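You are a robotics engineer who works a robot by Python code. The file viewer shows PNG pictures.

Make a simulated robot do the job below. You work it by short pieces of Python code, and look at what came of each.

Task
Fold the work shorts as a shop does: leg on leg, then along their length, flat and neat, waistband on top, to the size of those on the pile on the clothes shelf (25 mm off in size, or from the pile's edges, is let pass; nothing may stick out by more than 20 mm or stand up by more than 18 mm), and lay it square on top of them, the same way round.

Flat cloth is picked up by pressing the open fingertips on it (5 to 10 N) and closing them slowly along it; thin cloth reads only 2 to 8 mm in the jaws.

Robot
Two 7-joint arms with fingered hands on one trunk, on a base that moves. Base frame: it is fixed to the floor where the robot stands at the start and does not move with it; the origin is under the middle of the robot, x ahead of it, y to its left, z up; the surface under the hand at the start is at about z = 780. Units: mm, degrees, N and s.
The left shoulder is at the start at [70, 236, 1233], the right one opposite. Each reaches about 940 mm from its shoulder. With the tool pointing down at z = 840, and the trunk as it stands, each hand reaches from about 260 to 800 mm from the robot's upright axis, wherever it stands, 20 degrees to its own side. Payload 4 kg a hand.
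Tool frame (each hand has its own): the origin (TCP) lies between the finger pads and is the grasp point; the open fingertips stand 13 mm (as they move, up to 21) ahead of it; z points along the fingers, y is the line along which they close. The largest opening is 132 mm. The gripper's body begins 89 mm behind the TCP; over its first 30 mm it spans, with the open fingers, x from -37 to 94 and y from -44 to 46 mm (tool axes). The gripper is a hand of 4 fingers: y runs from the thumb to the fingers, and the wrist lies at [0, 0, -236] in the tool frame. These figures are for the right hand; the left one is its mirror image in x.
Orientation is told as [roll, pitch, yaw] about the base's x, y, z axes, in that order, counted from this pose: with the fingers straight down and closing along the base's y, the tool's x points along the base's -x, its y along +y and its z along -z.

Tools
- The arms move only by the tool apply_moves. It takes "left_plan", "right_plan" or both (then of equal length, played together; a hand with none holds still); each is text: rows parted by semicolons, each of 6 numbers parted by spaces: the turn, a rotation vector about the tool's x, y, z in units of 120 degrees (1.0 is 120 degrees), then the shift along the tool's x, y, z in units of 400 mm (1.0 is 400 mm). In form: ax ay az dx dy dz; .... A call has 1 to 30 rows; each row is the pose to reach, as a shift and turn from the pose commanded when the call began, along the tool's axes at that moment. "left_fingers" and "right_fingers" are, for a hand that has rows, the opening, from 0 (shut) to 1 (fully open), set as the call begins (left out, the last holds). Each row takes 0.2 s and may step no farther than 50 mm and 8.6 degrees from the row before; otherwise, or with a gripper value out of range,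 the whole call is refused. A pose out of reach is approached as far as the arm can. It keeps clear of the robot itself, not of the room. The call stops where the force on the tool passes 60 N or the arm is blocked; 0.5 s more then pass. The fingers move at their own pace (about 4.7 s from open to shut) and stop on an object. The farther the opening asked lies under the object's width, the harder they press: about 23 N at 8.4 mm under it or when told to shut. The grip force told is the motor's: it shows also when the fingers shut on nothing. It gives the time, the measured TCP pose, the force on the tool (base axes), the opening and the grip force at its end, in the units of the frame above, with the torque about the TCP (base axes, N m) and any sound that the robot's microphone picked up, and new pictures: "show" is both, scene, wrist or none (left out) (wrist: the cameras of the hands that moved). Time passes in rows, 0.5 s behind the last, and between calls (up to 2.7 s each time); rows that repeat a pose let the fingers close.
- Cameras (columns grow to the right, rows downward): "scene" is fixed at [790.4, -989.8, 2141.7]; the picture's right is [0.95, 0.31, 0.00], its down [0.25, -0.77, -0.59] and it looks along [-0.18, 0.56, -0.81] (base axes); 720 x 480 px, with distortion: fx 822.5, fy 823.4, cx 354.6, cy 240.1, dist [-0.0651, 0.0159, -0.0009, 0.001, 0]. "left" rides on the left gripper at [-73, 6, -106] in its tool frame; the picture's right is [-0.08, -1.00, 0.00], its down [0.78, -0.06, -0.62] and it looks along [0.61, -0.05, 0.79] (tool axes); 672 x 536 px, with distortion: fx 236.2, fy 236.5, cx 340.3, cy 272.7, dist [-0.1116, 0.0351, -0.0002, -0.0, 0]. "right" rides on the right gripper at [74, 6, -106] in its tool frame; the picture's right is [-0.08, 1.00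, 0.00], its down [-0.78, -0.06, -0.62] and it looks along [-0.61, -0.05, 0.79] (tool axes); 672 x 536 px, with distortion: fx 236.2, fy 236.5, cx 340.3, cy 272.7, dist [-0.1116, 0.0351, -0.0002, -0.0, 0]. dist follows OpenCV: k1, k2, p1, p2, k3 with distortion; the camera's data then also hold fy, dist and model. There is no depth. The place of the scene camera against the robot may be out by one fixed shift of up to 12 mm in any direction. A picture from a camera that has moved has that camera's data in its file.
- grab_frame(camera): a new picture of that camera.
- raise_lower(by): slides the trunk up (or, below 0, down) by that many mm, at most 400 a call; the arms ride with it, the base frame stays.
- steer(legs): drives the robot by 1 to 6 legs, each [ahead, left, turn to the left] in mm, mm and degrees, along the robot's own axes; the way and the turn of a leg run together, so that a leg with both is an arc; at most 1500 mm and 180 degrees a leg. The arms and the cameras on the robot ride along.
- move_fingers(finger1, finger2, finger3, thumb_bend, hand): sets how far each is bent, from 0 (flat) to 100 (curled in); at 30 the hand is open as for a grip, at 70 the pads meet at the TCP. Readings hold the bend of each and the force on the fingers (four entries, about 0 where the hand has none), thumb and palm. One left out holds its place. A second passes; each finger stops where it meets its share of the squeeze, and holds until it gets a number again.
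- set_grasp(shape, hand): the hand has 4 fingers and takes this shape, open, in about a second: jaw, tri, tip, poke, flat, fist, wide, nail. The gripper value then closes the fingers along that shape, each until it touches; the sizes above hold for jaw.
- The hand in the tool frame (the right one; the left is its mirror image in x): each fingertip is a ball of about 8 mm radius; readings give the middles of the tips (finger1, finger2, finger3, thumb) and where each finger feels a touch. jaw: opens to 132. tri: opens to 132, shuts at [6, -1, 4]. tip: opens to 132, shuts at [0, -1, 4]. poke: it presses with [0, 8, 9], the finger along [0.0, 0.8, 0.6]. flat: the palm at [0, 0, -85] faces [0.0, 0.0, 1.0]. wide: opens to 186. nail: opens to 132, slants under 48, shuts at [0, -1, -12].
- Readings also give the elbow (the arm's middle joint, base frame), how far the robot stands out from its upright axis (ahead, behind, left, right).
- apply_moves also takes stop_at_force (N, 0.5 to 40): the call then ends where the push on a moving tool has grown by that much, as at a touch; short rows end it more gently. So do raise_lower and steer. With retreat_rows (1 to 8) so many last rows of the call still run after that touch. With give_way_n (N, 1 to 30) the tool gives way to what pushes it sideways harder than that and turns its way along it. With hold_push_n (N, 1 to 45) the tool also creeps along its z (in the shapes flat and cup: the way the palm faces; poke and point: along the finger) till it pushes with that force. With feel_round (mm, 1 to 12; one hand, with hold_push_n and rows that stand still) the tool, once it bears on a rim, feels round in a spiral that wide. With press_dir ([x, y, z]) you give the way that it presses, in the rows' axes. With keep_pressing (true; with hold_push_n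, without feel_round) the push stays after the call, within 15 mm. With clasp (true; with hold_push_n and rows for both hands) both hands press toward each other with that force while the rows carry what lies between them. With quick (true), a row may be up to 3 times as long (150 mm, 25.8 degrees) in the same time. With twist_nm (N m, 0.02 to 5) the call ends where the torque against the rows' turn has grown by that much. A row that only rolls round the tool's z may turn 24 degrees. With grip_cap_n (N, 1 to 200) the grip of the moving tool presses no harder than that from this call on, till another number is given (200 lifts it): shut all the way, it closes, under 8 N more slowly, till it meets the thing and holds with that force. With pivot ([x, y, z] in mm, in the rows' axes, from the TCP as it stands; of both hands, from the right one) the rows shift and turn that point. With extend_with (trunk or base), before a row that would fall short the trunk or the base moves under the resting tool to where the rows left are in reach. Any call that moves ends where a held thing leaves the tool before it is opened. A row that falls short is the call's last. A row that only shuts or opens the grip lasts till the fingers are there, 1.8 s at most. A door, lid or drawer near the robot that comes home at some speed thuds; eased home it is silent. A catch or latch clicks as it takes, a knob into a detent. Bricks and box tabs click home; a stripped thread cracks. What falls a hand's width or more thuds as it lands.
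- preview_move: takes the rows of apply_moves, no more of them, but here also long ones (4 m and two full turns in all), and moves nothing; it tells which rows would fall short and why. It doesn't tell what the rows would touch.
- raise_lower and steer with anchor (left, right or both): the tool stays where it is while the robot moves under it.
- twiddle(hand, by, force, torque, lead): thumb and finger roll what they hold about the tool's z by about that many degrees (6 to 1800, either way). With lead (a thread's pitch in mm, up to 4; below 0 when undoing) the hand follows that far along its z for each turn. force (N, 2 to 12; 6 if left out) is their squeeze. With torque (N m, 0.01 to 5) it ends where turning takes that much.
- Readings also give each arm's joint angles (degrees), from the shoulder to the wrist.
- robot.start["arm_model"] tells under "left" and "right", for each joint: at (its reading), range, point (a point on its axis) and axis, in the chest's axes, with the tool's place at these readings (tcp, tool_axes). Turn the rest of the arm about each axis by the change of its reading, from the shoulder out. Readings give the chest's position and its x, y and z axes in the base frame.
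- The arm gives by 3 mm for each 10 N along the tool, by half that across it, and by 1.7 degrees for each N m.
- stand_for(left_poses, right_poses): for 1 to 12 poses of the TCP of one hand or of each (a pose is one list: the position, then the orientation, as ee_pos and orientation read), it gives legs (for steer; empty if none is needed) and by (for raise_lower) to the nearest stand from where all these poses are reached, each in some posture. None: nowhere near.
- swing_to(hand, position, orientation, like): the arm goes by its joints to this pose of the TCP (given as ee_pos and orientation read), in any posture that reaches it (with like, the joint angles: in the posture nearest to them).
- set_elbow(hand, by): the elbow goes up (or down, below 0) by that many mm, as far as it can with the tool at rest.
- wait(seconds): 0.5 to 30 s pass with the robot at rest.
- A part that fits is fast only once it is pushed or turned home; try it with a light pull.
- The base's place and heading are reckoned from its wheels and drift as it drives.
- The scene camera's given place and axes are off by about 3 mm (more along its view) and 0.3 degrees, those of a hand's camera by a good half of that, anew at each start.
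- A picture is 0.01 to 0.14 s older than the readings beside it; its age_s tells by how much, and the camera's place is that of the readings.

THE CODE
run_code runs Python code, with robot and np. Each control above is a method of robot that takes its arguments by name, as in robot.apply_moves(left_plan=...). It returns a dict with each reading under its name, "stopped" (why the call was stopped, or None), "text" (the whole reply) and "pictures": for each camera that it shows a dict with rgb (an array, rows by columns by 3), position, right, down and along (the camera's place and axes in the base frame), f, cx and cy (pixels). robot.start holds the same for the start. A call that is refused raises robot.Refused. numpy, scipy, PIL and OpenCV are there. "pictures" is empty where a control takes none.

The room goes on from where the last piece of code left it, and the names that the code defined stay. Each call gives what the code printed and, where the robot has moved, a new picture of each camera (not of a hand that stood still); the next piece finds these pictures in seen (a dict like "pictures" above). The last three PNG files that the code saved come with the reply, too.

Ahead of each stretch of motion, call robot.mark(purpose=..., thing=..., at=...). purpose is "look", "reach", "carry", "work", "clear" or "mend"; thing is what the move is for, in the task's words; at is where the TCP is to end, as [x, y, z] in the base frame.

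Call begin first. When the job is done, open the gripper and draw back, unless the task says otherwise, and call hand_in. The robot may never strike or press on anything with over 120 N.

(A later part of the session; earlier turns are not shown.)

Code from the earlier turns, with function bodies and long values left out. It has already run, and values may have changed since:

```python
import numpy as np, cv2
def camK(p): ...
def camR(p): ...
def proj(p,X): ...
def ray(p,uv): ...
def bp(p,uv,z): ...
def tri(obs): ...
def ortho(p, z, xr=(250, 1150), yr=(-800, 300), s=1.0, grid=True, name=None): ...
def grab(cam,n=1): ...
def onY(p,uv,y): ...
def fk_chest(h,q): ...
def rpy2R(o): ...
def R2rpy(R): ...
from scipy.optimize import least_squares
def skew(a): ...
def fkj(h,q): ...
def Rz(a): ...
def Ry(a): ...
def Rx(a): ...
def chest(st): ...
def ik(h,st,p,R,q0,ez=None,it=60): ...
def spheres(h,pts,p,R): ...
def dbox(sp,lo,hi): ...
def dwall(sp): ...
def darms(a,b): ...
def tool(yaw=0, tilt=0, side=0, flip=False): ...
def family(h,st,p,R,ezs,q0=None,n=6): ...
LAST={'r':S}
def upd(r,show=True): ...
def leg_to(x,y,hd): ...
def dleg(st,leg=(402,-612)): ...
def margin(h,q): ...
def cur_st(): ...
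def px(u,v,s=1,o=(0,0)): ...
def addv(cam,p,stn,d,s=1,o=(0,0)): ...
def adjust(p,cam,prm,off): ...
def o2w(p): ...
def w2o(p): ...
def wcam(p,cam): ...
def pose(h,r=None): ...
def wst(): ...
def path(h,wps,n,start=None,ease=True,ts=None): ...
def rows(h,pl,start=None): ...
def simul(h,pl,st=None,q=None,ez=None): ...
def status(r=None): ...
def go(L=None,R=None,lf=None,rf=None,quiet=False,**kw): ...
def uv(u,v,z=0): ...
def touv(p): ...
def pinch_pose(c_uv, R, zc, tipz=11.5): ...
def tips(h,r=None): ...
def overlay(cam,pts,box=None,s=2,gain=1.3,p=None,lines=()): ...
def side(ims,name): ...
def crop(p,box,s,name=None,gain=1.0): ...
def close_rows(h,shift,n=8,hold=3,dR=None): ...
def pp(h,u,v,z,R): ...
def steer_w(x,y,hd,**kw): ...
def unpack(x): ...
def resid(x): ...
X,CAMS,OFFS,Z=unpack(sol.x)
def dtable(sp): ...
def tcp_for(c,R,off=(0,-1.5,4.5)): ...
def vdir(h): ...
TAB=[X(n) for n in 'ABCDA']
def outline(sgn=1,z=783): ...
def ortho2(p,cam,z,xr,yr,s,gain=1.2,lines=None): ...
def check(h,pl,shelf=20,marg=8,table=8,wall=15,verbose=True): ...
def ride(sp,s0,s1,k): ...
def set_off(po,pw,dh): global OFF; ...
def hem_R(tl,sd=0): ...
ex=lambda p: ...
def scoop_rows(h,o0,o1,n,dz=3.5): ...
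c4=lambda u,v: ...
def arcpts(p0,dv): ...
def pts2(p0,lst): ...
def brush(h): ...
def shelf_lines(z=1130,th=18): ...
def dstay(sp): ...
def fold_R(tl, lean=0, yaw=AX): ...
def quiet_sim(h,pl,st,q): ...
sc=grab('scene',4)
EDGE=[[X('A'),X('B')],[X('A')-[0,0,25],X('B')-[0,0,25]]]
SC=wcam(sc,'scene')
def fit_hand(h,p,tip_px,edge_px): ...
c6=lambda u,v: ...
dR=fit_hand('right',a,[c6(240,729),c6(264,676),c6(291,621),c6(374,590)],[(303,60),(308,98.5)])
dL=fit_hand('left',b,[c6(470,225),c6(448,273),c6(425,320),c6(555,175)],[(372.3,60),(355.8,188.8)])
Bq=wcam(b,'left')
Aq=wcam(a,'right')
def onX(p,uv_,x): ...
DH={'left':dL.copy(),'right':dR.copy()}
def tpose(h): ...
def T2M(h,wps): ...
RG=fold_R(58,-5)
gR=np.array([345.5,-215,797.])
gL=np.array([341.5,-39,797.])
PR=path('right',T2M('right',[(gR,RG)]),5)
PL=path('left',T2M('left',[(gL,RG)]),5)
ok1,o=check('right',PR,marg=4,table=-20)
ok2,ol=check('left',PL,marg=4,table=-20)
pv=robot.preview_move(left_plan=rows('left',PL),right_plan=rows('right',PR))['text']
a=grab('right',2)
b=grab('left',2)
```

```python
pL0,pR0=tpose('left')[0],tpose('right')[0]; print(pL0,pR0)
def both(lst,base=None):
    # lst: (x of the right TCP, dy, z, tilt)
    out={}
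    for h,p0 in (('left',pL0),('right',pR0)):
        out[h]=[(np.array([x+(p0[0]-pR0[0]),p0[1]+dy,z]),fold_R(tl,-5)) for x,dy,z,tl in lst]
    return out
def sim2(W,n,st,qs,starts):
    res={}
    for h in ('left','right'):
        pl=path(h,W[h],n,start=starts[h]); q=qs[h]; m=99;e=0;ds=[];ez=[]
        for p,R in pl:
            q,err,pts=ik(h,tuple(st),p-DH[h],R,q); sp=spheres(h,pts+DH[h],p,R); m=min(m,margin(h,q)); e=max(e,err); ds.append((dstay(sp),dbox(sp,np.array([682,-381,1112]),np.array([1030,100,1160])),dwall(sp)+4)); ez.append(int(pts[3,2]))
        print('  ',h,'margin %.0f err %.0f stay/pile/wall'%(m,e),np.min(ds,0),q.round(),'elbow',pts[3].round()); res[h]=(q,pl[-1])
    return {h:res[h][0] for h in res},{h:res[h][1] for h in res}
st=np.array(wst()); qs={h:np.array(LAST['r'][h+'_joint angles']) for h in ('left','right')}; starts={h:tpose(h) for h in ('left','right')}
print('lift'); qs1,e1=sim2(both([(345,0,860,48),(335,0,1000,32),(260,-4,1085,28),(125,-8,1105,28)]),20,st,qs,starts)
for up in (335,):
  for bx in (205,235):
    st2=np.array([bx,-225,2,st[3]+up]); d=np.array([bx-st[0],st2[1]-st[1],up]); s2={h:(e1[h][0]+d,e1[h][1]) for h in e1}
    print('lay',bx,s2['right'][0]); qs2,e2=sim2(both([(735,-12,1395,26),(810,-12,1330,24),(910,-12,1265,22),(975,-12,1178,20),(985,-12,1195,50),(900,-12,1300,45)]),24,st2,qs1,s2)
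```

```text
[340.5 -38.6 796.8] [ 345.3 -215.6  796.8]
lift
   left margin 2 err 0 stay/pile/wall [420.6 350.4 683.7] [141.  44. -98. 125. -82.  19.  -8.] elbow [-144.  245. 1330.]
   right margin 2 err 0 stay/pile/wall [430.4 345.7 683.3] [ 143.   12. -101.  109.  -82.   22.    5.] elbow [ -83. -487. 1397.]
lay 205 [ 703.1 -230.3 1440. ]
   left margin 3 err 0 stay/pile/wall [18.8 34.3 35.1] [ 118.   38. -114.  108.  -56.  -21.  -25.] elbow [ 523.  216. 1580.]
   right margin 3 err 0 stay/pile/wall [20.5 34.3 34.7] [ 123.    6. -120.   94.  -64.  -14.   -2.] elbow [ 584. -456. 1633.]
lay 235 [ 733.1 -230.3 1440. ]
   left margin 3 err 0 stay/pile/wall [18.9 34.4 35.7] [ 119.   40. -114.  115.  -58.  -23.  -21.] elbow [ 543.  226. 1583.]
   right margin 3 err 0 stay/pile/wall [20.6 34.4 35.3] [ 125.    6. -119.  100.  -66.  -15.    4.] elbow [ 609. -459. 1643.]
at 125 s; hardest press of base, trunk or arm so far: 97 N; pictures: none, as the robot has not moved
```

```python
print(status())
```

```text
t 124.6 stopped: None stance [-373.1 -218.3    2.  1121.4]
  left [326.5 -32.2 794.4] rpy [-58.3   2.4  87.9] F [0.0, -0.1, -0.4] open 65.3 grip 0.1 elbow [ -33.  232. 1122.] shelf 444 q [  94.   40. -123.  105.  -14.  -50.  -53.]
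      tips [[-23.1, 41.9, 4.8], [0.1, 40.9, 4.6], [23.2, 40.6, 4.7], [-0.8, -42.8, 3.4]] ff [0.0, 0.0, 0.0, 0.0, 0.0, 0.0]
  right [ 338.3 -218.6  797.8] rpy [-58.3   2.4  88.1] F [0.6, -0.7, -0.2] open 65.9 grip 0.1 elbow [  55. -435. 1153.] shelf 432 q [  98.    4. -125.   89.  -56.  -50.   -2.]
      tips [[22.4, 40.7, 5.1], [0.2, 41.3, 4.6], [-22.7, 41.1, 6.2], [-0.4, -43.9, 3.0]] ff [0.0, 0.1, 0.0, 0.0, 0.1, 0.0]
None
at 125 s; hardest press of base, trunk or arm so far: 97 N; pictures: none, as the robot has not moved
```

```python
from PIL import Image
ps=grab('scene',3); pl_=grab('left',2); pr_=grab('right',2)
crop(ps,(120,120,520,420),3,'/tmp/a.png',1.2)
Image.fromarray(pl_['rgb']).resize((1008,804)).save('/tmp/b.png'); Image.fromarray(pr_['rgb']).resize((1008,804)).save('/tmp/c.png')
print(tpose('left')[0],tpose('right')[0]); print(tips('left').round(), tips('right').round())
```

```text
[340.5 -38.6 796.8] [ 345.3 -215.6  796.8]
[[309. -10. 755.]
 [309. -33. 757.]
 [308. -56. 758.]
 [352. -31. 829.]] [[ 321. -242.  761.]
 [ 321. -220.  760.]
 [ 323. -197.  759.]
 [ 364. -218.  834.]]
at 125 s; hardest press of base, trunk or arm so far: 97 N; pictures: b.png, c.png
```

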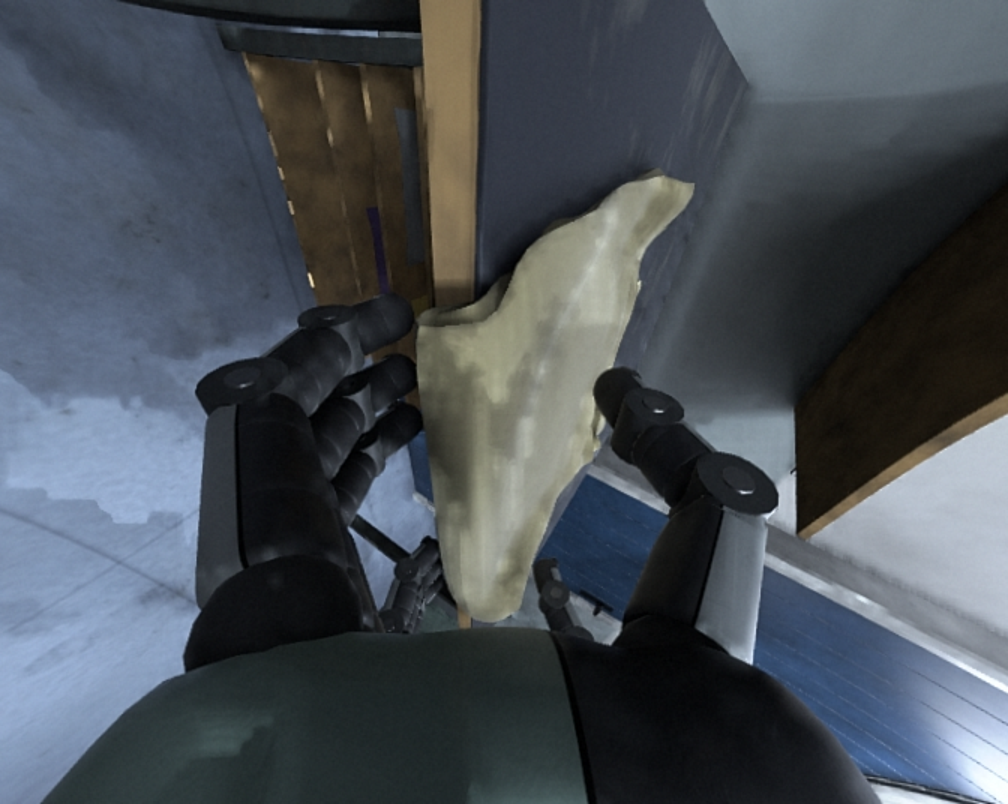

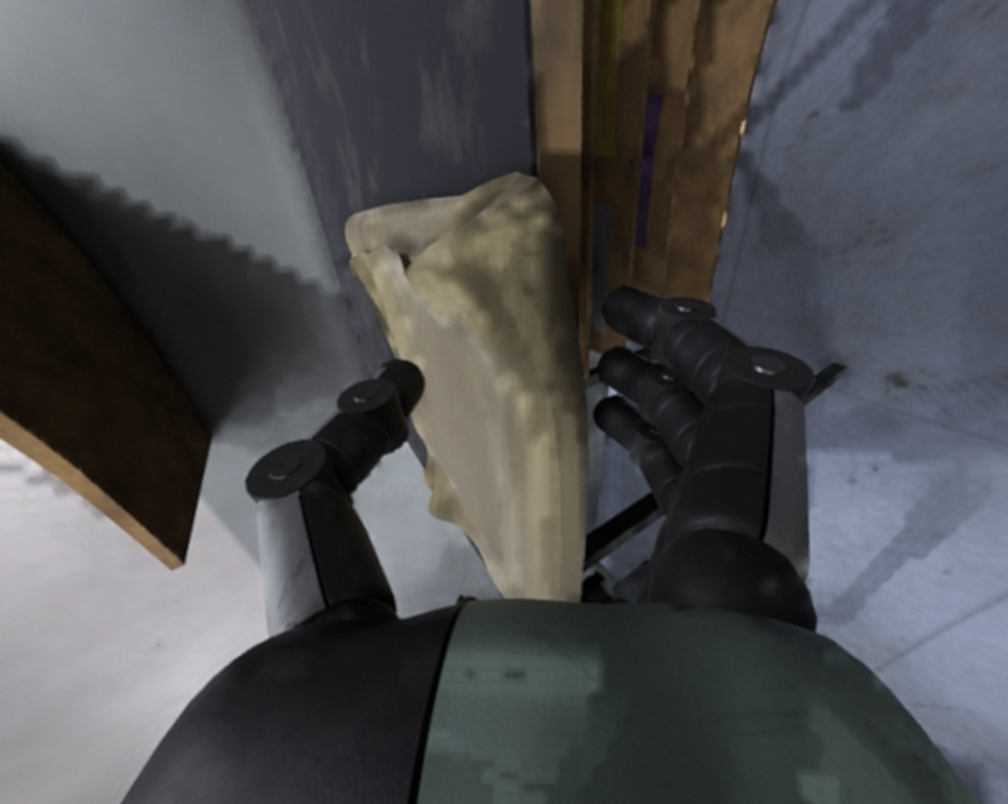

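```python
robot.mark(purpose="reach",thing="fold of the work shorts",at=[float(v) for v in w2o(pR0+[0,0,3])])
W={}
for h,p0 in (('left',pL0),('right',pR0)):
    p,R=pose(h)
    W[h]=path(h,[(p+np.array([0,0,3.]),R)],10,ease=False)+[(p+np.array([0,0,3.]),R)]*2
r=go(W['left'],W['right'],0,0)
crop(grab('scene',3),(120,120,520,420),3,'/tmp/a.png',1.2).save('/tmp/a.png')
```

```text
t 130.1 stopped: None stance [-373.1 -218.3    2.  1121.5]
  left [326.3 -32.4 797. ] rpy [-58.3   2.5  88. ] F [-2.1, -1.7, -1.7] open 5.7 grip 4.8 elbow [ -34.  233. 1123.] shelf 443 q [  94.   40. -123.  106.  -15.  -50.  -53.]
      tips [[-23.6, 17.0, 5.9], [0.1, 12.9, 6.7], [23.0, 4.2, 5.7], [0.2, -13.2, 3.6]] ff [3.0, 0.1, 0.0, 0.0, 0.1, 0.0]
  right [ 338.1 -218.4  801.1] rpy [-58.1   2.4  88.2] F [-0.2, 0.6, -1.7] open 4.4 grip 5.3 elbow [  55. -436. 1155.] shelf 430 q [  98.    4. -125.   89.  -57.  -49.   -2.]
      tips [[22.8, 5.0, 5.7], [-0.5, 14.6, 5.6], [-22.4, 17.9, 6.6], [0.3, -11.9, 4.5]] ff [0.0, 0.1, 2.8, 0.0, 0.0, 0.1]
   >> ["left joints allow a turn about the tool's z of: [140.0, -360.0]", "right joints allow a turn about the tool's z of: [360.0, -190.0]", 'hardest press of base, trunk or arm so far: 97 N', 'stops so far: 1']
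at 130 s; hardest press of base, trunk or arm so far: 97 N; pictures: scene, right, left, a.png
```

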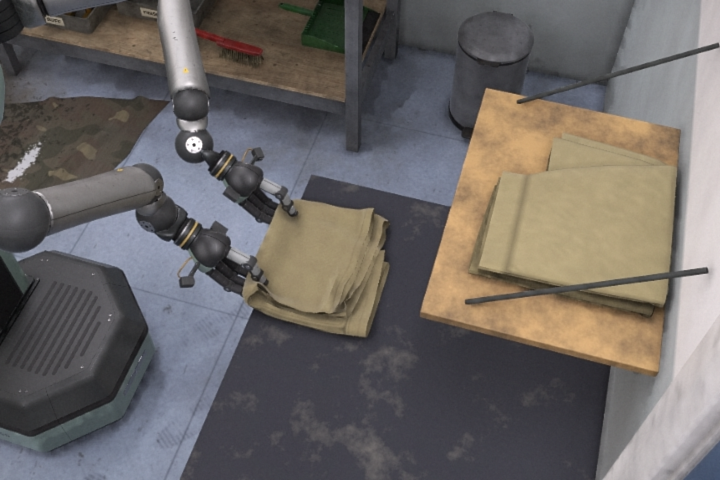

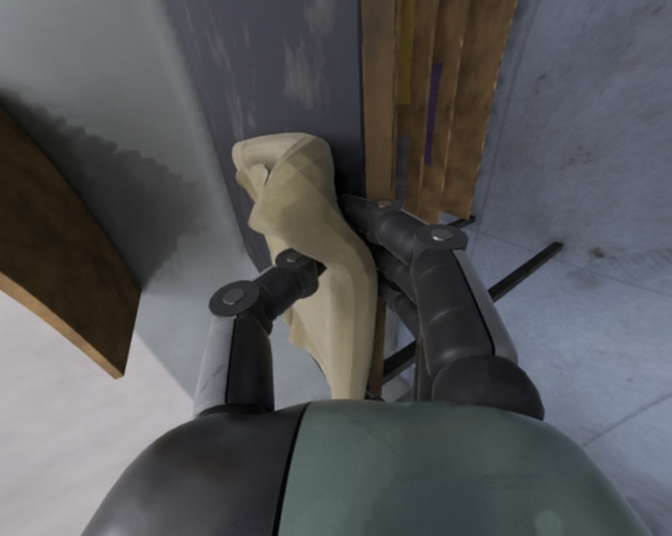

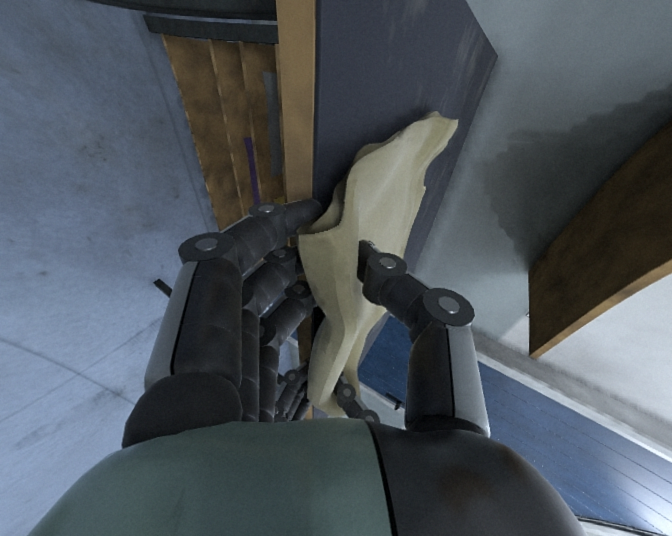

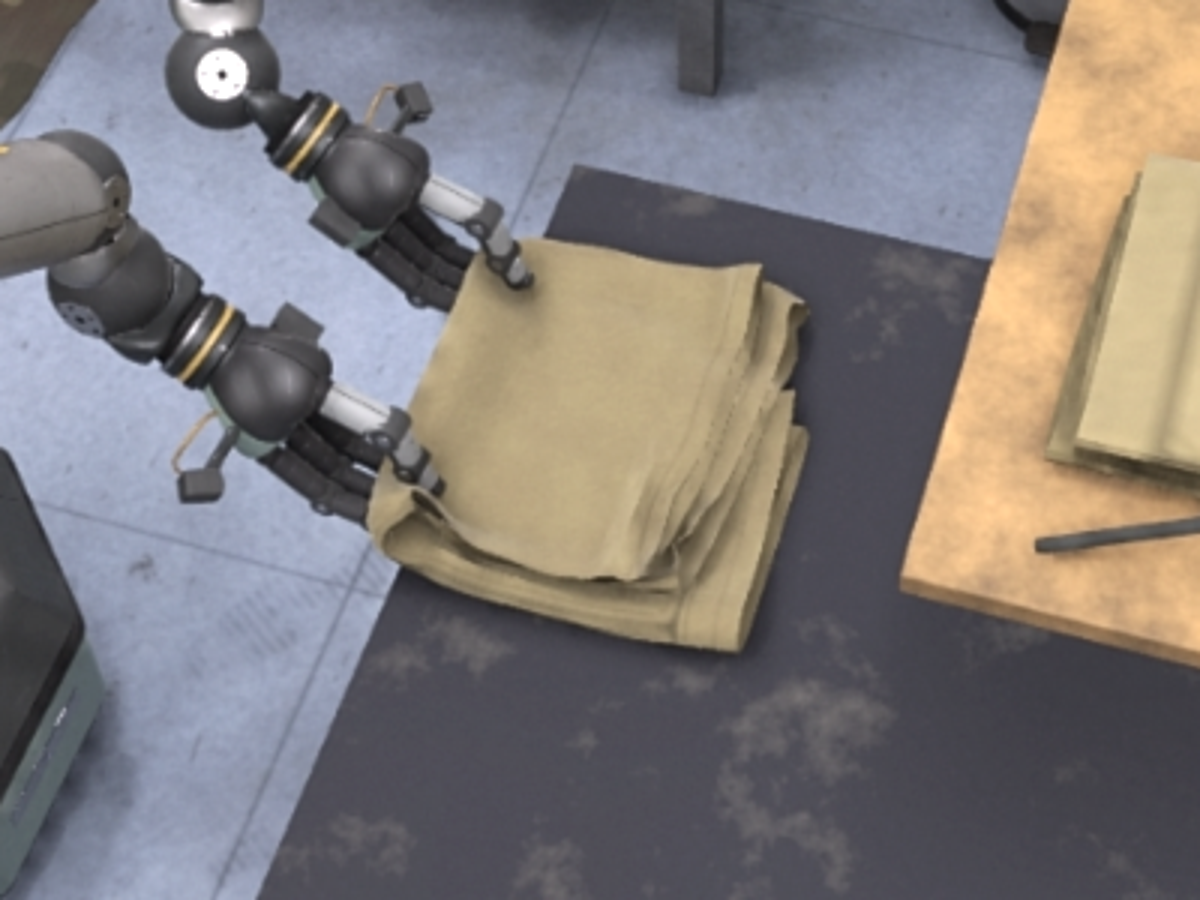

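```python
r=robot.grab_frame(camera='left'); print(r.keys()); print(r['text'])
print(LAST['r']['text'])
```

```text
dict_keys(['stopped', 'text', 'taken', 'pictures'])
taken
time_s: 130.1
left_ee_pos: [308.3, -34.4, 797.0]
left_orientation: [-58.3, 2.5, 87.8]
left_ft_force: [-2.1, -1.7, -1.7]
left_mean force: [-2.15, -1.7, -1.72]
left_moment: [-0.01, -0.03, 0.06]
left_opening: 5.7
left_grip_force: 4.8
left_shape: jaw
left_bend: [65.0, 67.0, 71.0, 68.0]
left_finger forces: [3.0, 0.1, 0.0, 0.0, 0.1, 0.0]
left_fingertips: [[-23.6, 17.0, 5.9], [0.1, 12.9, 6.7], [23.0, 4.2, 5.7], [0.2, -13.2, 3.6]]
left_touch: [[-27.6, 16.6, 14.0], -, -, -]
left_joint angles: [93.8, 39.9, -123.2, 105.5, -14.6, -49.8, -52.7]
left_elbow: [-51.1, 232.0, 1123.0]
right_ee_pos: [319.5, -220.4, 801.1]
right_orientation: [-58.1, 2.4, 88.0]
right_ft_force: [-0.2, 0.6, -1.7]
right_mean force: [-0.2, 0.6, -1.83]
right_moment: [0.07, 0.08, 0.17]
right_opening: 4.4
right_grip_force: 5.3
right_shape: jaw
right_bend: [71.0, 66.0, 64.0, 69.0]
right_finger forces: [0.0, 0.1, 2.8, 0.0, 0.0, 0.1]
right_fingertips: [[22.8, 5.0, 5.7], [-0.5, 14.6, 5.6], [-22.4, 17.9, 6.6], [0.3, -11.9, 4.5]]
right_touch: [-, -, [-28.4, 16.7, 14.5], -]
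right_joint angles: [98.4, 3.9, -124.6, 88.8, -56.7, -49.3, -2.0]
right_elbow: [35.2, -436.8, 1154.9]
left joints allow a turn about the tool's z of: [140.0, -360.0]
right joints allow a turn about the tool's z of: [360.0, -190.0]
trunk travel left (down, up): [-602.0, 338.0]
robot x, y, heading: [-391.7, -217.8, 1.8]
stands out: [730.0, 290.0, 520.0, 310.0]
chest position: [-384.9, -216.7, 1121.5]
chest axes: [[0.9994, 0.0338, -0.0041], [-0.0338, 0.9994, -0.001], [0.0041, 0.0011, 1.0]]
hardest press of base, trunk or arm so far: 97 N
stops so far: 1
at 130 s; hardest press of base, trunk or arm so far: 97 N; pictures: none, as the robot has not moved
```

```python
LAST['r']=r=robot.wait(seconds=0.5); status(); print([l for l in r['text'].split('\n') if 'touch' in l or 'force' in l])
print(tips('left').round(), tips('right').round())
```

```text
t 130.6 stopped: None stance [-373.1 -218.3    2.  1121.5]
  left [326.3 -32.4 797.1] rpy [-58.3   2.5  88. ] F [-2.1, -1.8, -1.6] open 5.7 grip 5.1 elbow [ -34.  233. 1123.] shelf 443 q [  94.   40. -123.  106.  -15.  -50.  -53.]
      tips [[-23.6, 17.0, 5.9], [0.1, 12.9, 6.7], [23.0, 4.2, 5.7], [0.2, -13.2, 3.6]] ff [3.2, 0.0, 0.1, 0.0, 0.0, 0.0]
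  right [ 338.1 -218.4  801.1] rpy [-58.2   2.4  88.2] F [-0.4, 0.8, -1.7] open 4.4 grip 4.8 elbow [  55. -436. 1155.] shelf 431 q [  98.    4. -125.   89.  -57.  -49.   -2.]
      tips [[22.8, 5.0, 5.7], [-0.5, 14.6, 5.6], [-22.4, 17.9, 6.6], [0.3, -11.9, 4.5]] ff [0.1, 0.0, 2.9, 0.1, 0.0, 0.0]
['left_ft_force: [-2.1, -1.8, -1.6]', 'left_mean force: [-2.08, -1.78, -1.73]', 'left_grip_force: 5.1', 'left_finger forces: [3.2, 0.0, 0.1, 0.0, 0.0, 0.0]', 'left_touch: [[-28.4, 16.3, 13.7], -, -, -]', 'right_ft_force: [-0.4, 0.8, -1.7]', 'right_mean force: [-0.24, 0.74, -1.81]', 'right_grip_force: 4.8', 'right_finger forces: [0.1, 0.0, 2.9, 0.1, 0.0, 0.0]', 'right_touch: [-, -, [-28.0, 17.1, 14.5], -]']
[[323. -10. 779.]
 [325. -33. 783.]
 [328. -56. 792.]
 [336. -33. 806.]] [[ 340. -242.  795.]
 [ 335. -218.  786.]
 [ 335. -197.  781.]
 [ 348. -219.  809.]]
at 131 s; hardest press of base, trunk or arm so far: 97 N; pictures: scene
```

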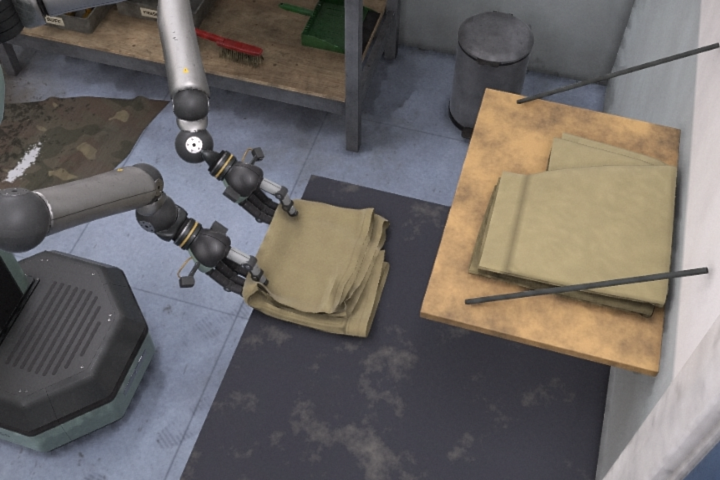

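```python
robot.mark(purpose="carry",thing="folded work shorts",at=[float(v) for v in w2o(pR0+[-2,0,16])])
W={}
for h,p0 in (('left',pL0),('right',pR0)):
    p,R=pose(h); t=p+np.array([-2,0,12.])
    W[h]=path(h,[(t,R)],7,ease=False)+[(t,R)]*2
r=go(W['left'],W['right'],0,0,grip_cap_n=200)
print([l for l in r['text'].split('\n') if 'touch' in l or 'force' in l])
crop(grab('scene',3),(120,120,520,420),3,None,1.2).save('/tmp/a.png')
```

```text
t 132.9 stopped: None stance [-373.1 -218.3    2.  1121.5]
  left [325.5 -32.5 809.2] rpy [-58.4   2.4  87.8] F [0.3, -2.4, -1.1] open 4.2 grip 19.2 elbow [ -36.  236. 1129.] shelf 437 q [  95.   41. -122.  107.  -17.  -50.  -52.]
      tips [[-23.3, 10.4, 2.2], [0.8, 11.7, 5.7], [23.2, 2.6, 5.7], [-0.2, -11.2, 3.4]] ff [0.0, 0.0, 0.1, 0.1, 0.0, 0.0]
  right [ 337.3 -218.3  813.6] rpy [-58.2   2.4  88.1] F [2.3, 1.4, -0.5] open 2.9 grip 18.1 elbow [  54. -439. 1162.] shelf 424 q [  99.    4. -123.   90.  -59.  -49.   -1.]
      tips [[22.9, 3.1, 5.4], [-0.1, 15.3, 5.7], [-22.9, 11.5, 4.3], [-0.2, -9.5, 3.2]] ff [0.0, 0.1, 0.0, 0.0, 0.0, 0.0]
   >> ["left joints allow a turn about the tool's z of: [140.0, -360.0]", "right joints allow a turn about the tool's z of: [360.0, -190.0]", 'hardest press of base, trunk or arm so far: 97 N', 'stops so far: 1']
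['left_ft_force: [0.3, -2.4, -1.1]', 'left_mean force: [0.41, -2.0, -1.14]', 'left_grip_force: 19.2', 'left_finger forces: [0.0, 0.0, 0.1, 0.1, 0.0, 0.0]', 'right_ft_force: [2.3, 1.4, -0.5]', 'right_mean force: [2.08, 1.29, -0.67]', 'right_grip_force: 18.1', 'right_finger forces: [0.0, 0.1, 0.0, 0.0, 0.0, 0.0]']
at 133 s; hardest press of base, trunk or arm so far: 97 N; pictures: scene, right, left, a.png
```

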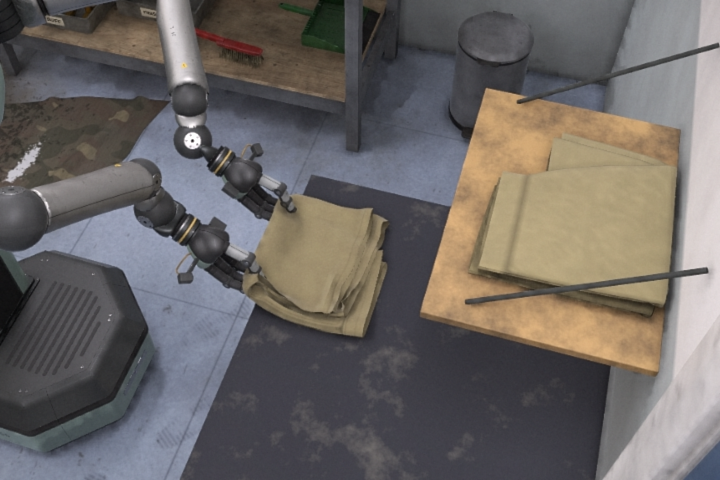

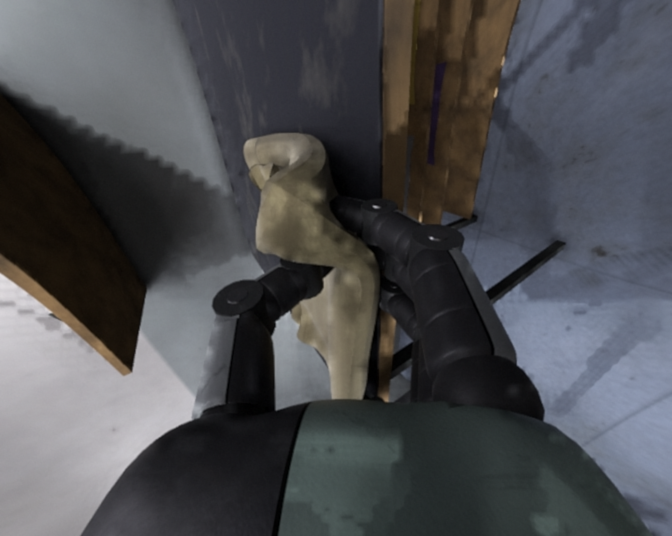

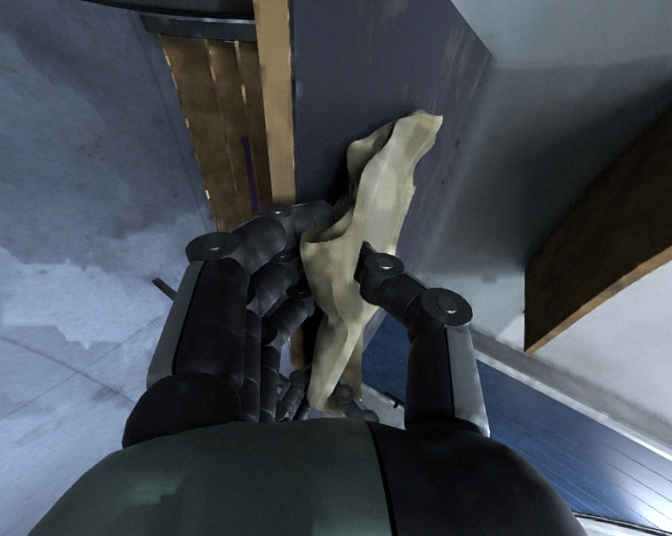

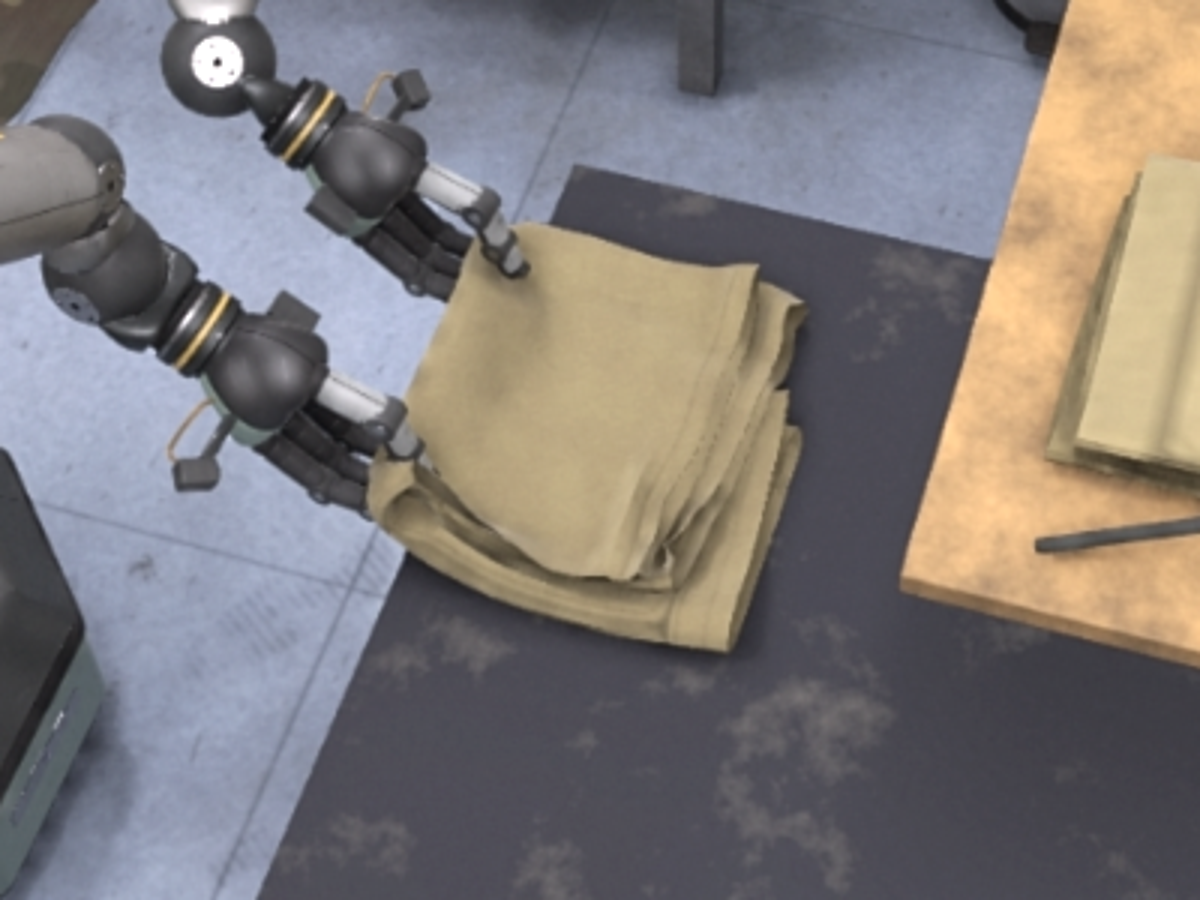

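```python
for lst in ([(345,0,870,48),(335,0,1000,34),(260,-4,1085,30),(125,-8,1105,30)],[(345,0,870,48),(335,0,1000,36),(260,-4,1075,36),(140,-8,1100,38)]):
    B=both(lst)
    for h in B:
        pl=path(h,T2M(h,B[h]),28); print(h); ok,o=check(h,pl); print(ok,o[-1]['q'].round())
print({h:[j['range'] for j in robot.start['arm_model'][h]['joints']] if 'joints' in robot.start['arm_model'][h] else robot.start['arm_model'][h].keys() for h in ('left','right')})
```

```text
left
left err 0 shelf 356 wall 695 table 54 end q [141.  44. -97. 127. -82.  17.  -7.] elbow [-145.  247. 1328.]
   joint margin 2 elbow z [1131, 1150, 1177, 1208, 1239, 1268, 1290, 1306, 1320, 1327]
False [141.  44. -97. 127. -82.  17.  -7.]
right
right err 0 shelf 344 wall 687 table 51 end q [ 144.   13. -100.  111.  -82.   20.    7.] elbow [ -84. -488. 1398.]
   joint margin 2 elbow z [1166, 1188, 1215, 1243, 1270, 1300, 1342, 1367, 1386, 1397]
False [ 144.   13. -100.  111.  -82.   20.    7.]
left
left err 0 shelf 357 wall 695 table 54 end q [137.  46. -95. 132. -82.   6.  -4.] elbow [-139.  254. 1315.]
   joint margin 2 elbow z [1130, 1148, 1174, 1203, 1233, 1259, 1280, 1290, 1304, 1315]
False [137.  46. -95. 132. -82.   6.  -4.]
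right
right err 0 shelf 345 wall 688 table 51 end q [ 143.   12. -100.  115.  -82.   11.   12.] elbow [ -80. -486. 1395.]
   joint margin 2 elbow z [1166, 1187, 1212, 1239, 1266, 1294, 1332, 1360, 1381, 1394]
False [ 143.   12. -100.  115.  -82.   11.   12.]
{'left': dict_keys(['at', 'range', 'point', 'axis', 'slides', 'tcp', 'tool_axes']), 'right': dict_keys(['at', 'range', 'point', 'axis', 'slides', 'tcp', 'tool_axes'])}
at 133 s; hardest press of base, trunk or arm so far: 97 N; pictures: none, as the robot has not moved
```

```python
B=both([(346,0,870,49),(340,0,980,36),(300,-2,1065,30)])
B['left']=[(p+np.array([0,-2.,0]),R) for p,R in B['left']]
W={h:path(h,T2M(h,B[h]),18) for h in B}
pv=robot.preview_move(left_plan=rows('left',W['left']),right_plan=rows('right',W['right'])); print(pv['text'])
robot.mark(purpose="carry",thing="folded work shorts",at=[float(v) for v in w2o(B['right'][-1][0])])
r=go(W['left'],W['right'])
crop(grab('scene',3),(100,40,500,400),3,None,1.2).save('/tmp/a.png')
```

```text
every row is in reach
left fingertips at the last pose, as now bent (base frame): [[255.0, -14.0, 1053.0], [255.0, -37.0, 1052.0], [263.0, -60.0, 1058.0], [273.0, -36.0, 1066.0]]
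right fingertips at the last pose, as now bent (base frame): [[273.0, -246.0, 1062.0], [263.0, -223.0, 1053.0], [265.0, -200.0, 1055.0], [282.0, -222.0, 1068.0]]
t 137.0 stopped: None stance [-373.1 -218.3    2.  1122.8]
  left [ 280.7  -36.3 1063.6] rpy [-30.1   4.5  89.5] F [-0.2, -3.7, -1.5] open 3.8 grip 22.9 elbow [ -70.  195. 1305.] shelf 383 q [ 128.   34. -108.   96.  -72.    8.  -28.]
      tips [[-23.5, 10.1, 3.2], [0.8, 11.7, 5.7], [23.2, 2.6, 5.7], [0.0, -9.3, 3.5]] ff [0.1, 0.1, 0.0, 0.0, 0.1, 0.1]
  right [ 291.9 -219.9 1066.3] rpy [-30.3   4.6  89.6] F [0.4, 2.5, -1.5] open 2.7 grip 23.0 elbow [ -28. -437. 1350.] shelf 372 q [ 133.    4. -116.   81.  -72.   15.  -14.]
      tips [[23.2, 1.1, 3.7], [-0.1, 15.3, 5.7], [-23.4, 11.0, 4.1], [0.0, -6.1, 1.3]] ff [0.0, 0.0, 0.0, 0.0, 0.0, 0.0]
   >> ["left joints allow a turn about the tool's z of: [160.0, -200.0]", "right joints allow a turn about the tool's z of: [190.0, -170.0]", 'hardest press of base, trunk or arm so far: 97 N', 'stops so far: 1']
at 137 s; hardest press of base, trunk or arm so far: 97 N; pictures: scene, right, left, a.png
```

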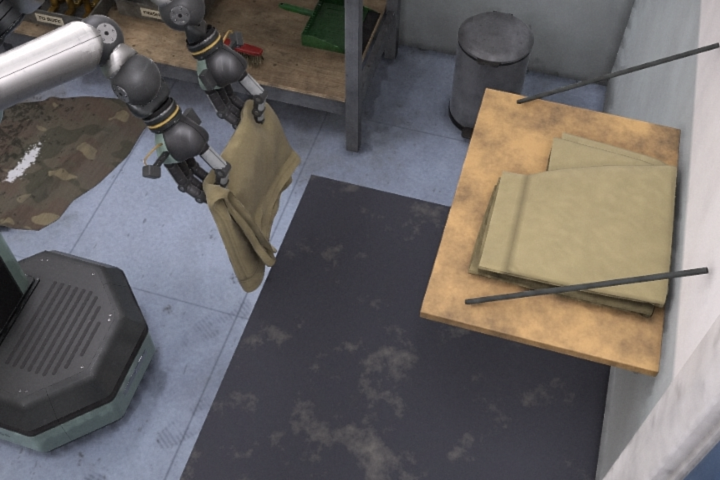

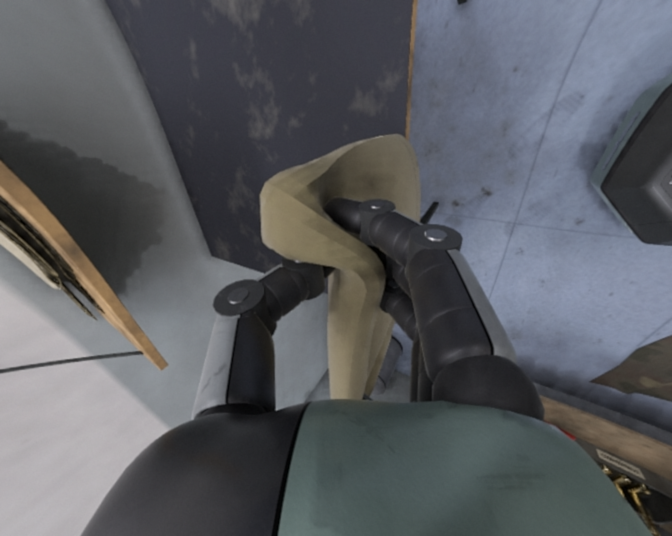

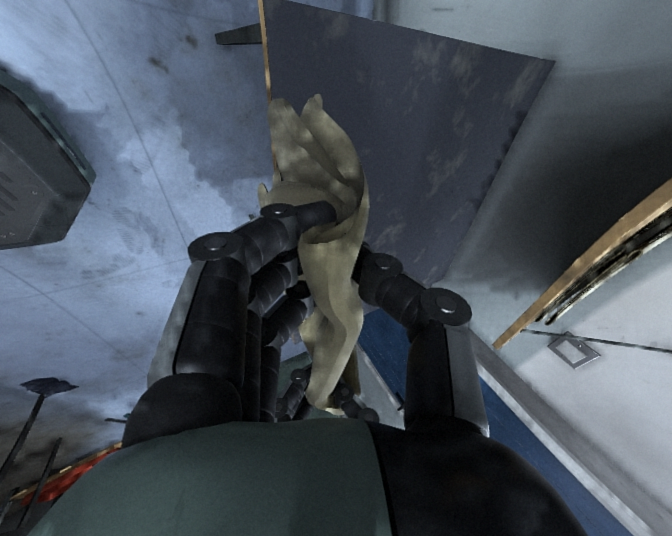

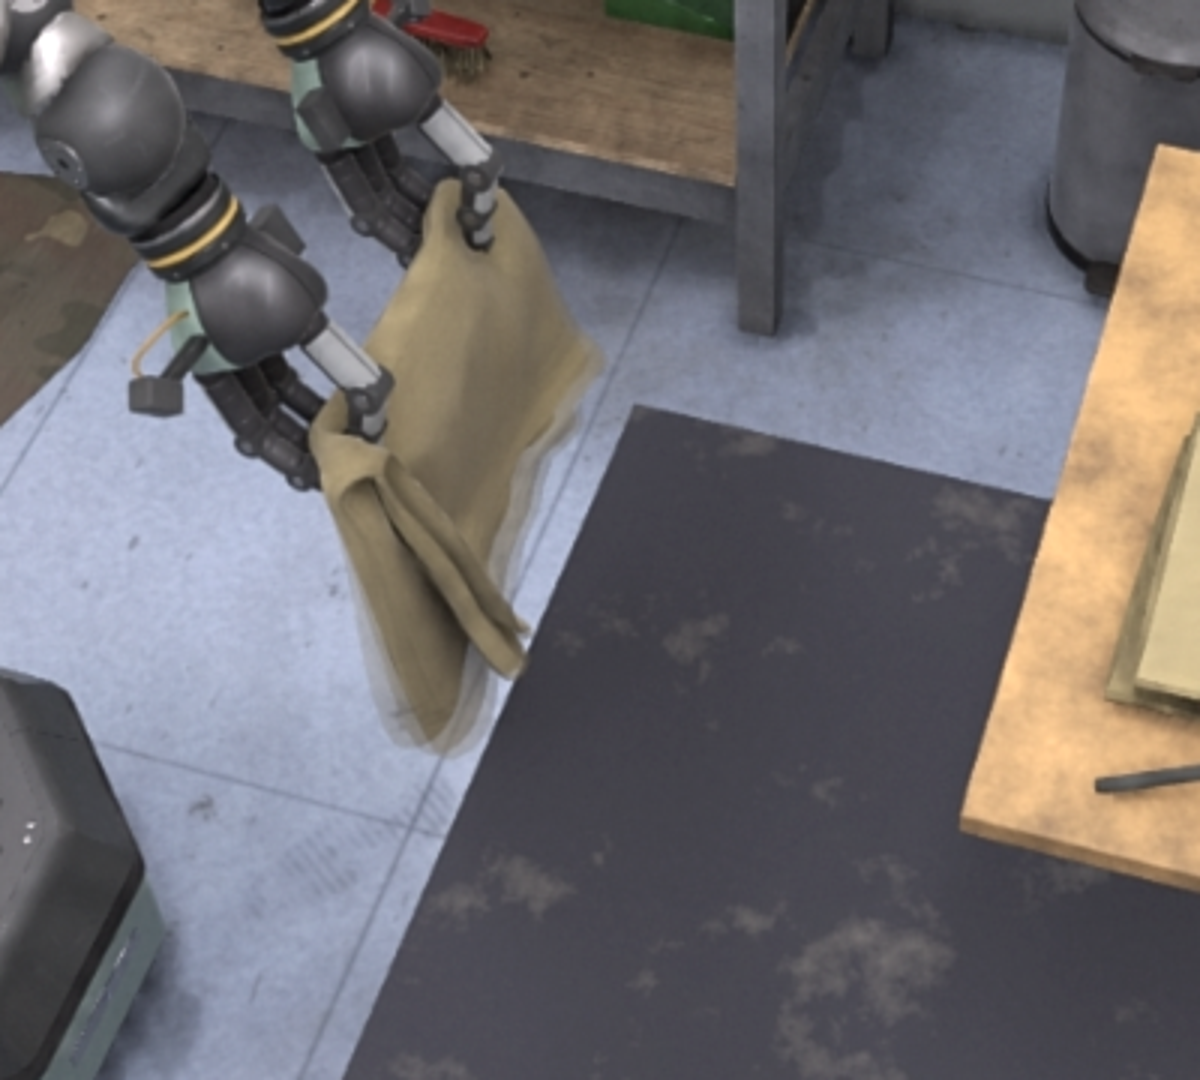

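```python
ps=grab('scene',4); pr_=grab('right',3); pl_=grab('left',3)
crop(ps,(150,70,350,310),5,None,1.3).save('/tmp/a.png')
crop(pr_,(180,60,520,420),3,None,1.4).save('/tmp/b.png')
crop(pl_,(180,60,520,420),3,None,1.4).save('/tmp/c.png')
print([l for l in LAST['r']['text'].split('\n') if 'bend' in l])
```

```text
['left_bend: [70.0, 67.0, 72.0, 68.0]', 'right_bend: [73.0, 65.0, 69.0, 71.0]']
at 140 s; hardest press of base, trunk or arm so far: 97 N; pictures: a.png, b.png, c.png
```

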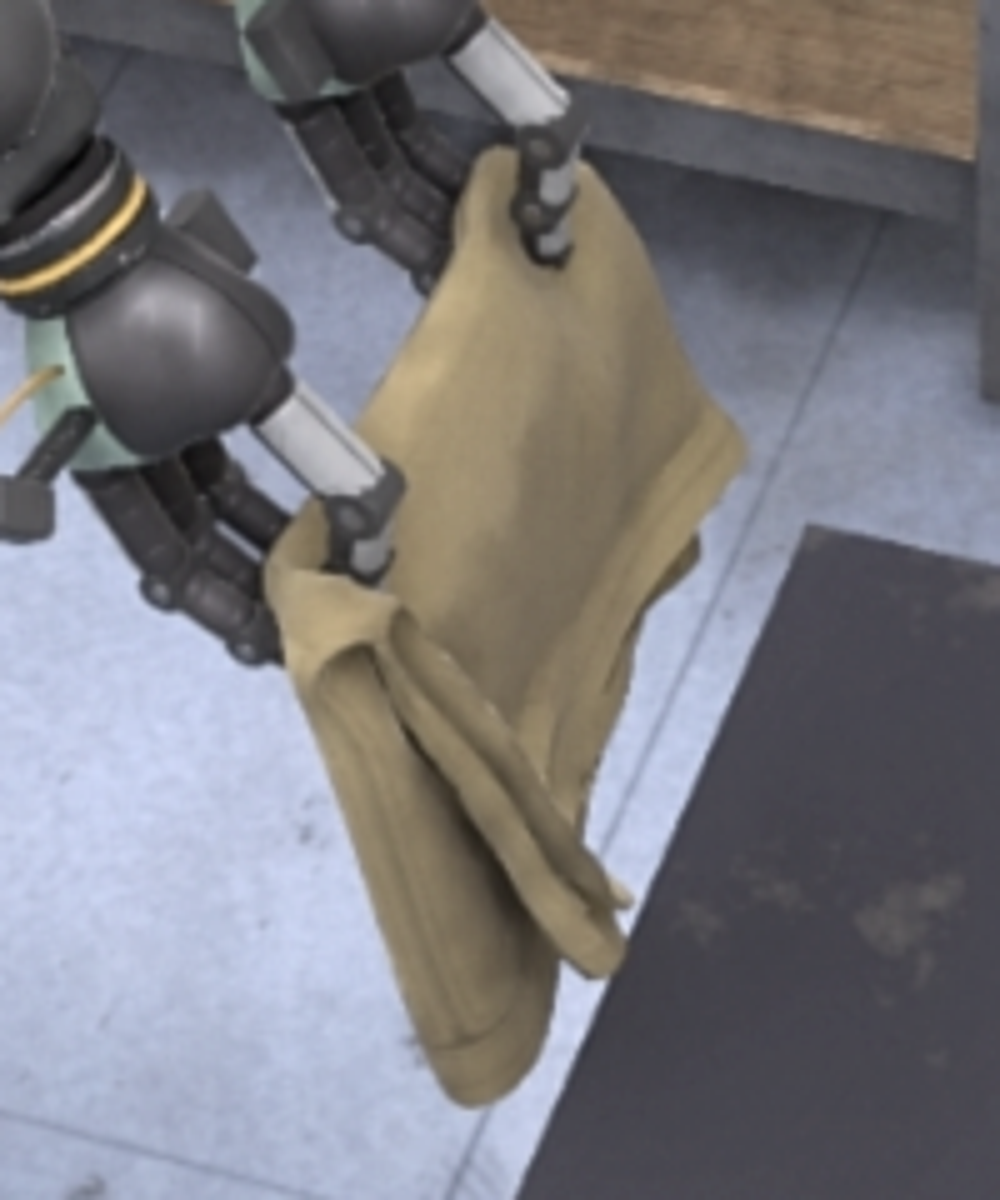

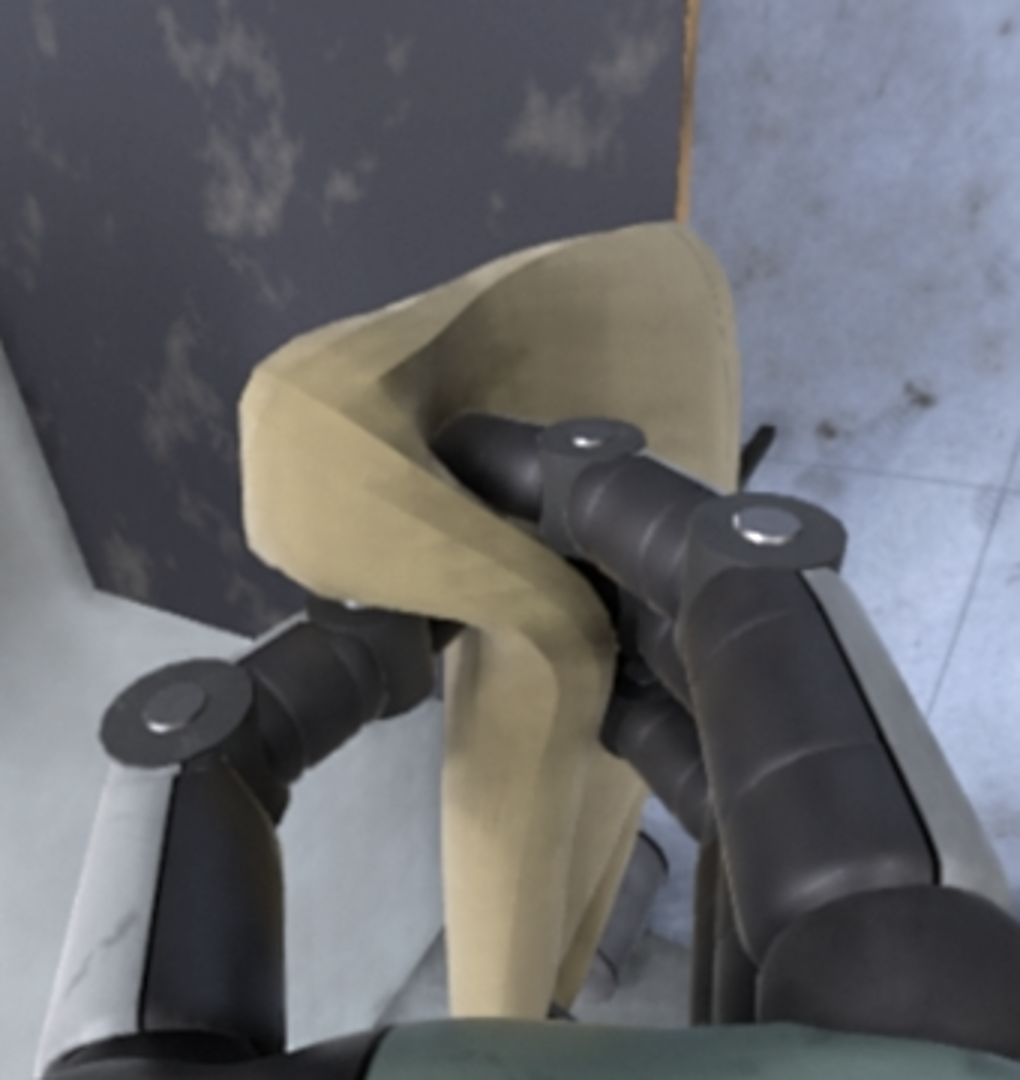

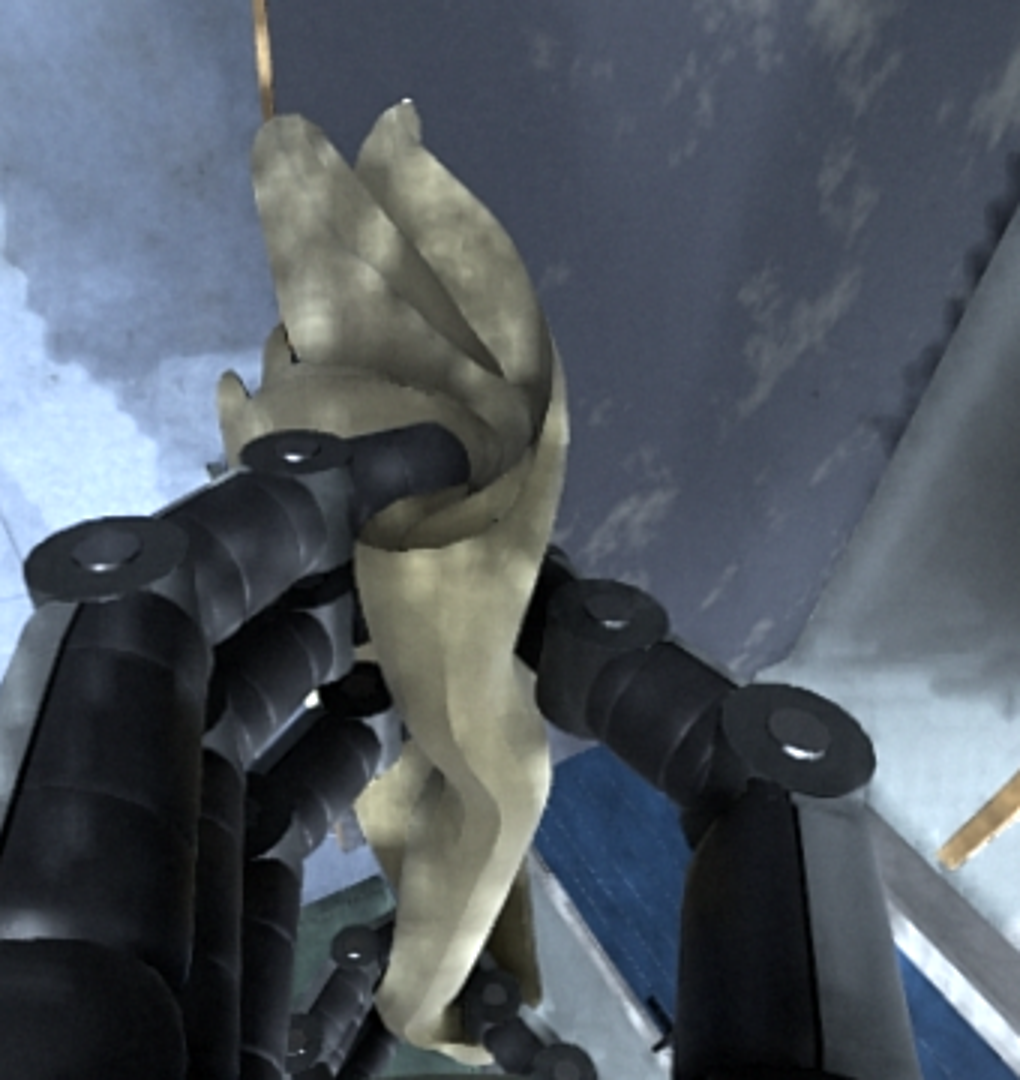

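```python
f=lambda u,v:(np.array([u,v])/5+[150,70])
print('tips R',(tips('right')+DH['right']).round()); print('tips L',(tips('left')+DH['left']).round())
for nm,(u,v),zs in (('fold corner',(378,645),(1060,1075,1090)),('fold corner2',(400,600),(1060,1075,1090)),('leg corner',(605,975),(850,870,890)),('leg corner2',(628,900),(850,870,890)),('waist corner',(470,1105),(820,835,850)),('hem left',(748,450),(850,870,890))):
    print(nm,[bp(SC,f(u,v),z).round() for z in zs])
g=lambda u,v:(np.array([u,v])/3+[180,60])
qr=wcam(pr_,'right'); qr['position']=qr['position']+DH['right']
ql=wcam(pl_,'left'); ql['position']=ql['position']+DH['left']
for nm,a,q,b in (('fold corner',(378,645),qr,(250,385)),('fold c2',(400,600),qr,(250,540)),('waist',(470,1105),qr,(690,225)),('hemL',(748,450),ql,(410,103))):
    try: print(nm,tri([SC,q],[f(*a),g(*b)]))
    except Exception as e: print(nm,e)
```

```text
tips R [[ 300. -240. 1063.]
 [ 288. -218. 1053.]
 [ 292. -194. 1054.]
 [ 305. -217. 1067.]]
tips L [[ 288.  -20. 1056.]
 [ 287.  -44. 1055.]
 [ 295.  -66. 1062.]
 [ 305.  -43. 1068.]]
fold corner [array([[ 317., -228., 1060.]]), array([[ 323., -239., 1075.]]), array([[ 330., -249., 1090.]])]
fold corner2 [array([[ 316., -208., 1060.]]), array([[ 323., -219., 1075.]]), array([[ 329., -229., 1090.]])]
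leg corner [array([[ 370., -202.,  850.]]), array([[ 376., -214.,  870.]]), array([[ 383., -226.,  890.]])]
leg corner2 [array([[ 366., -166.,  850.]]), array([[ 372., -179.,  870.]]), array([[ 379., -192.,  890.]])]
waist corner [array([[ 333., -255.,  820.]]), array([[ 338., -263.,  835.]]), array([[ 343., -271.,  850.]])]
hem left [array([[330.,  63., 850.]]), array([[337.,  47., 870.]]), array([[345.,  31., 890.]])]
fold corner tri() takes 1 positional argument but 2 were given
fold c2 tri() takes 1 positional argument but 2 were given
waist tri() takes 1 positional argument but 2 were given
hemL tri() takes 1 positional argument but 2 were given
at 140 s; hardest press of base, trunk or arm so far: 97 N; pictures: none, as the robot has not moved
```

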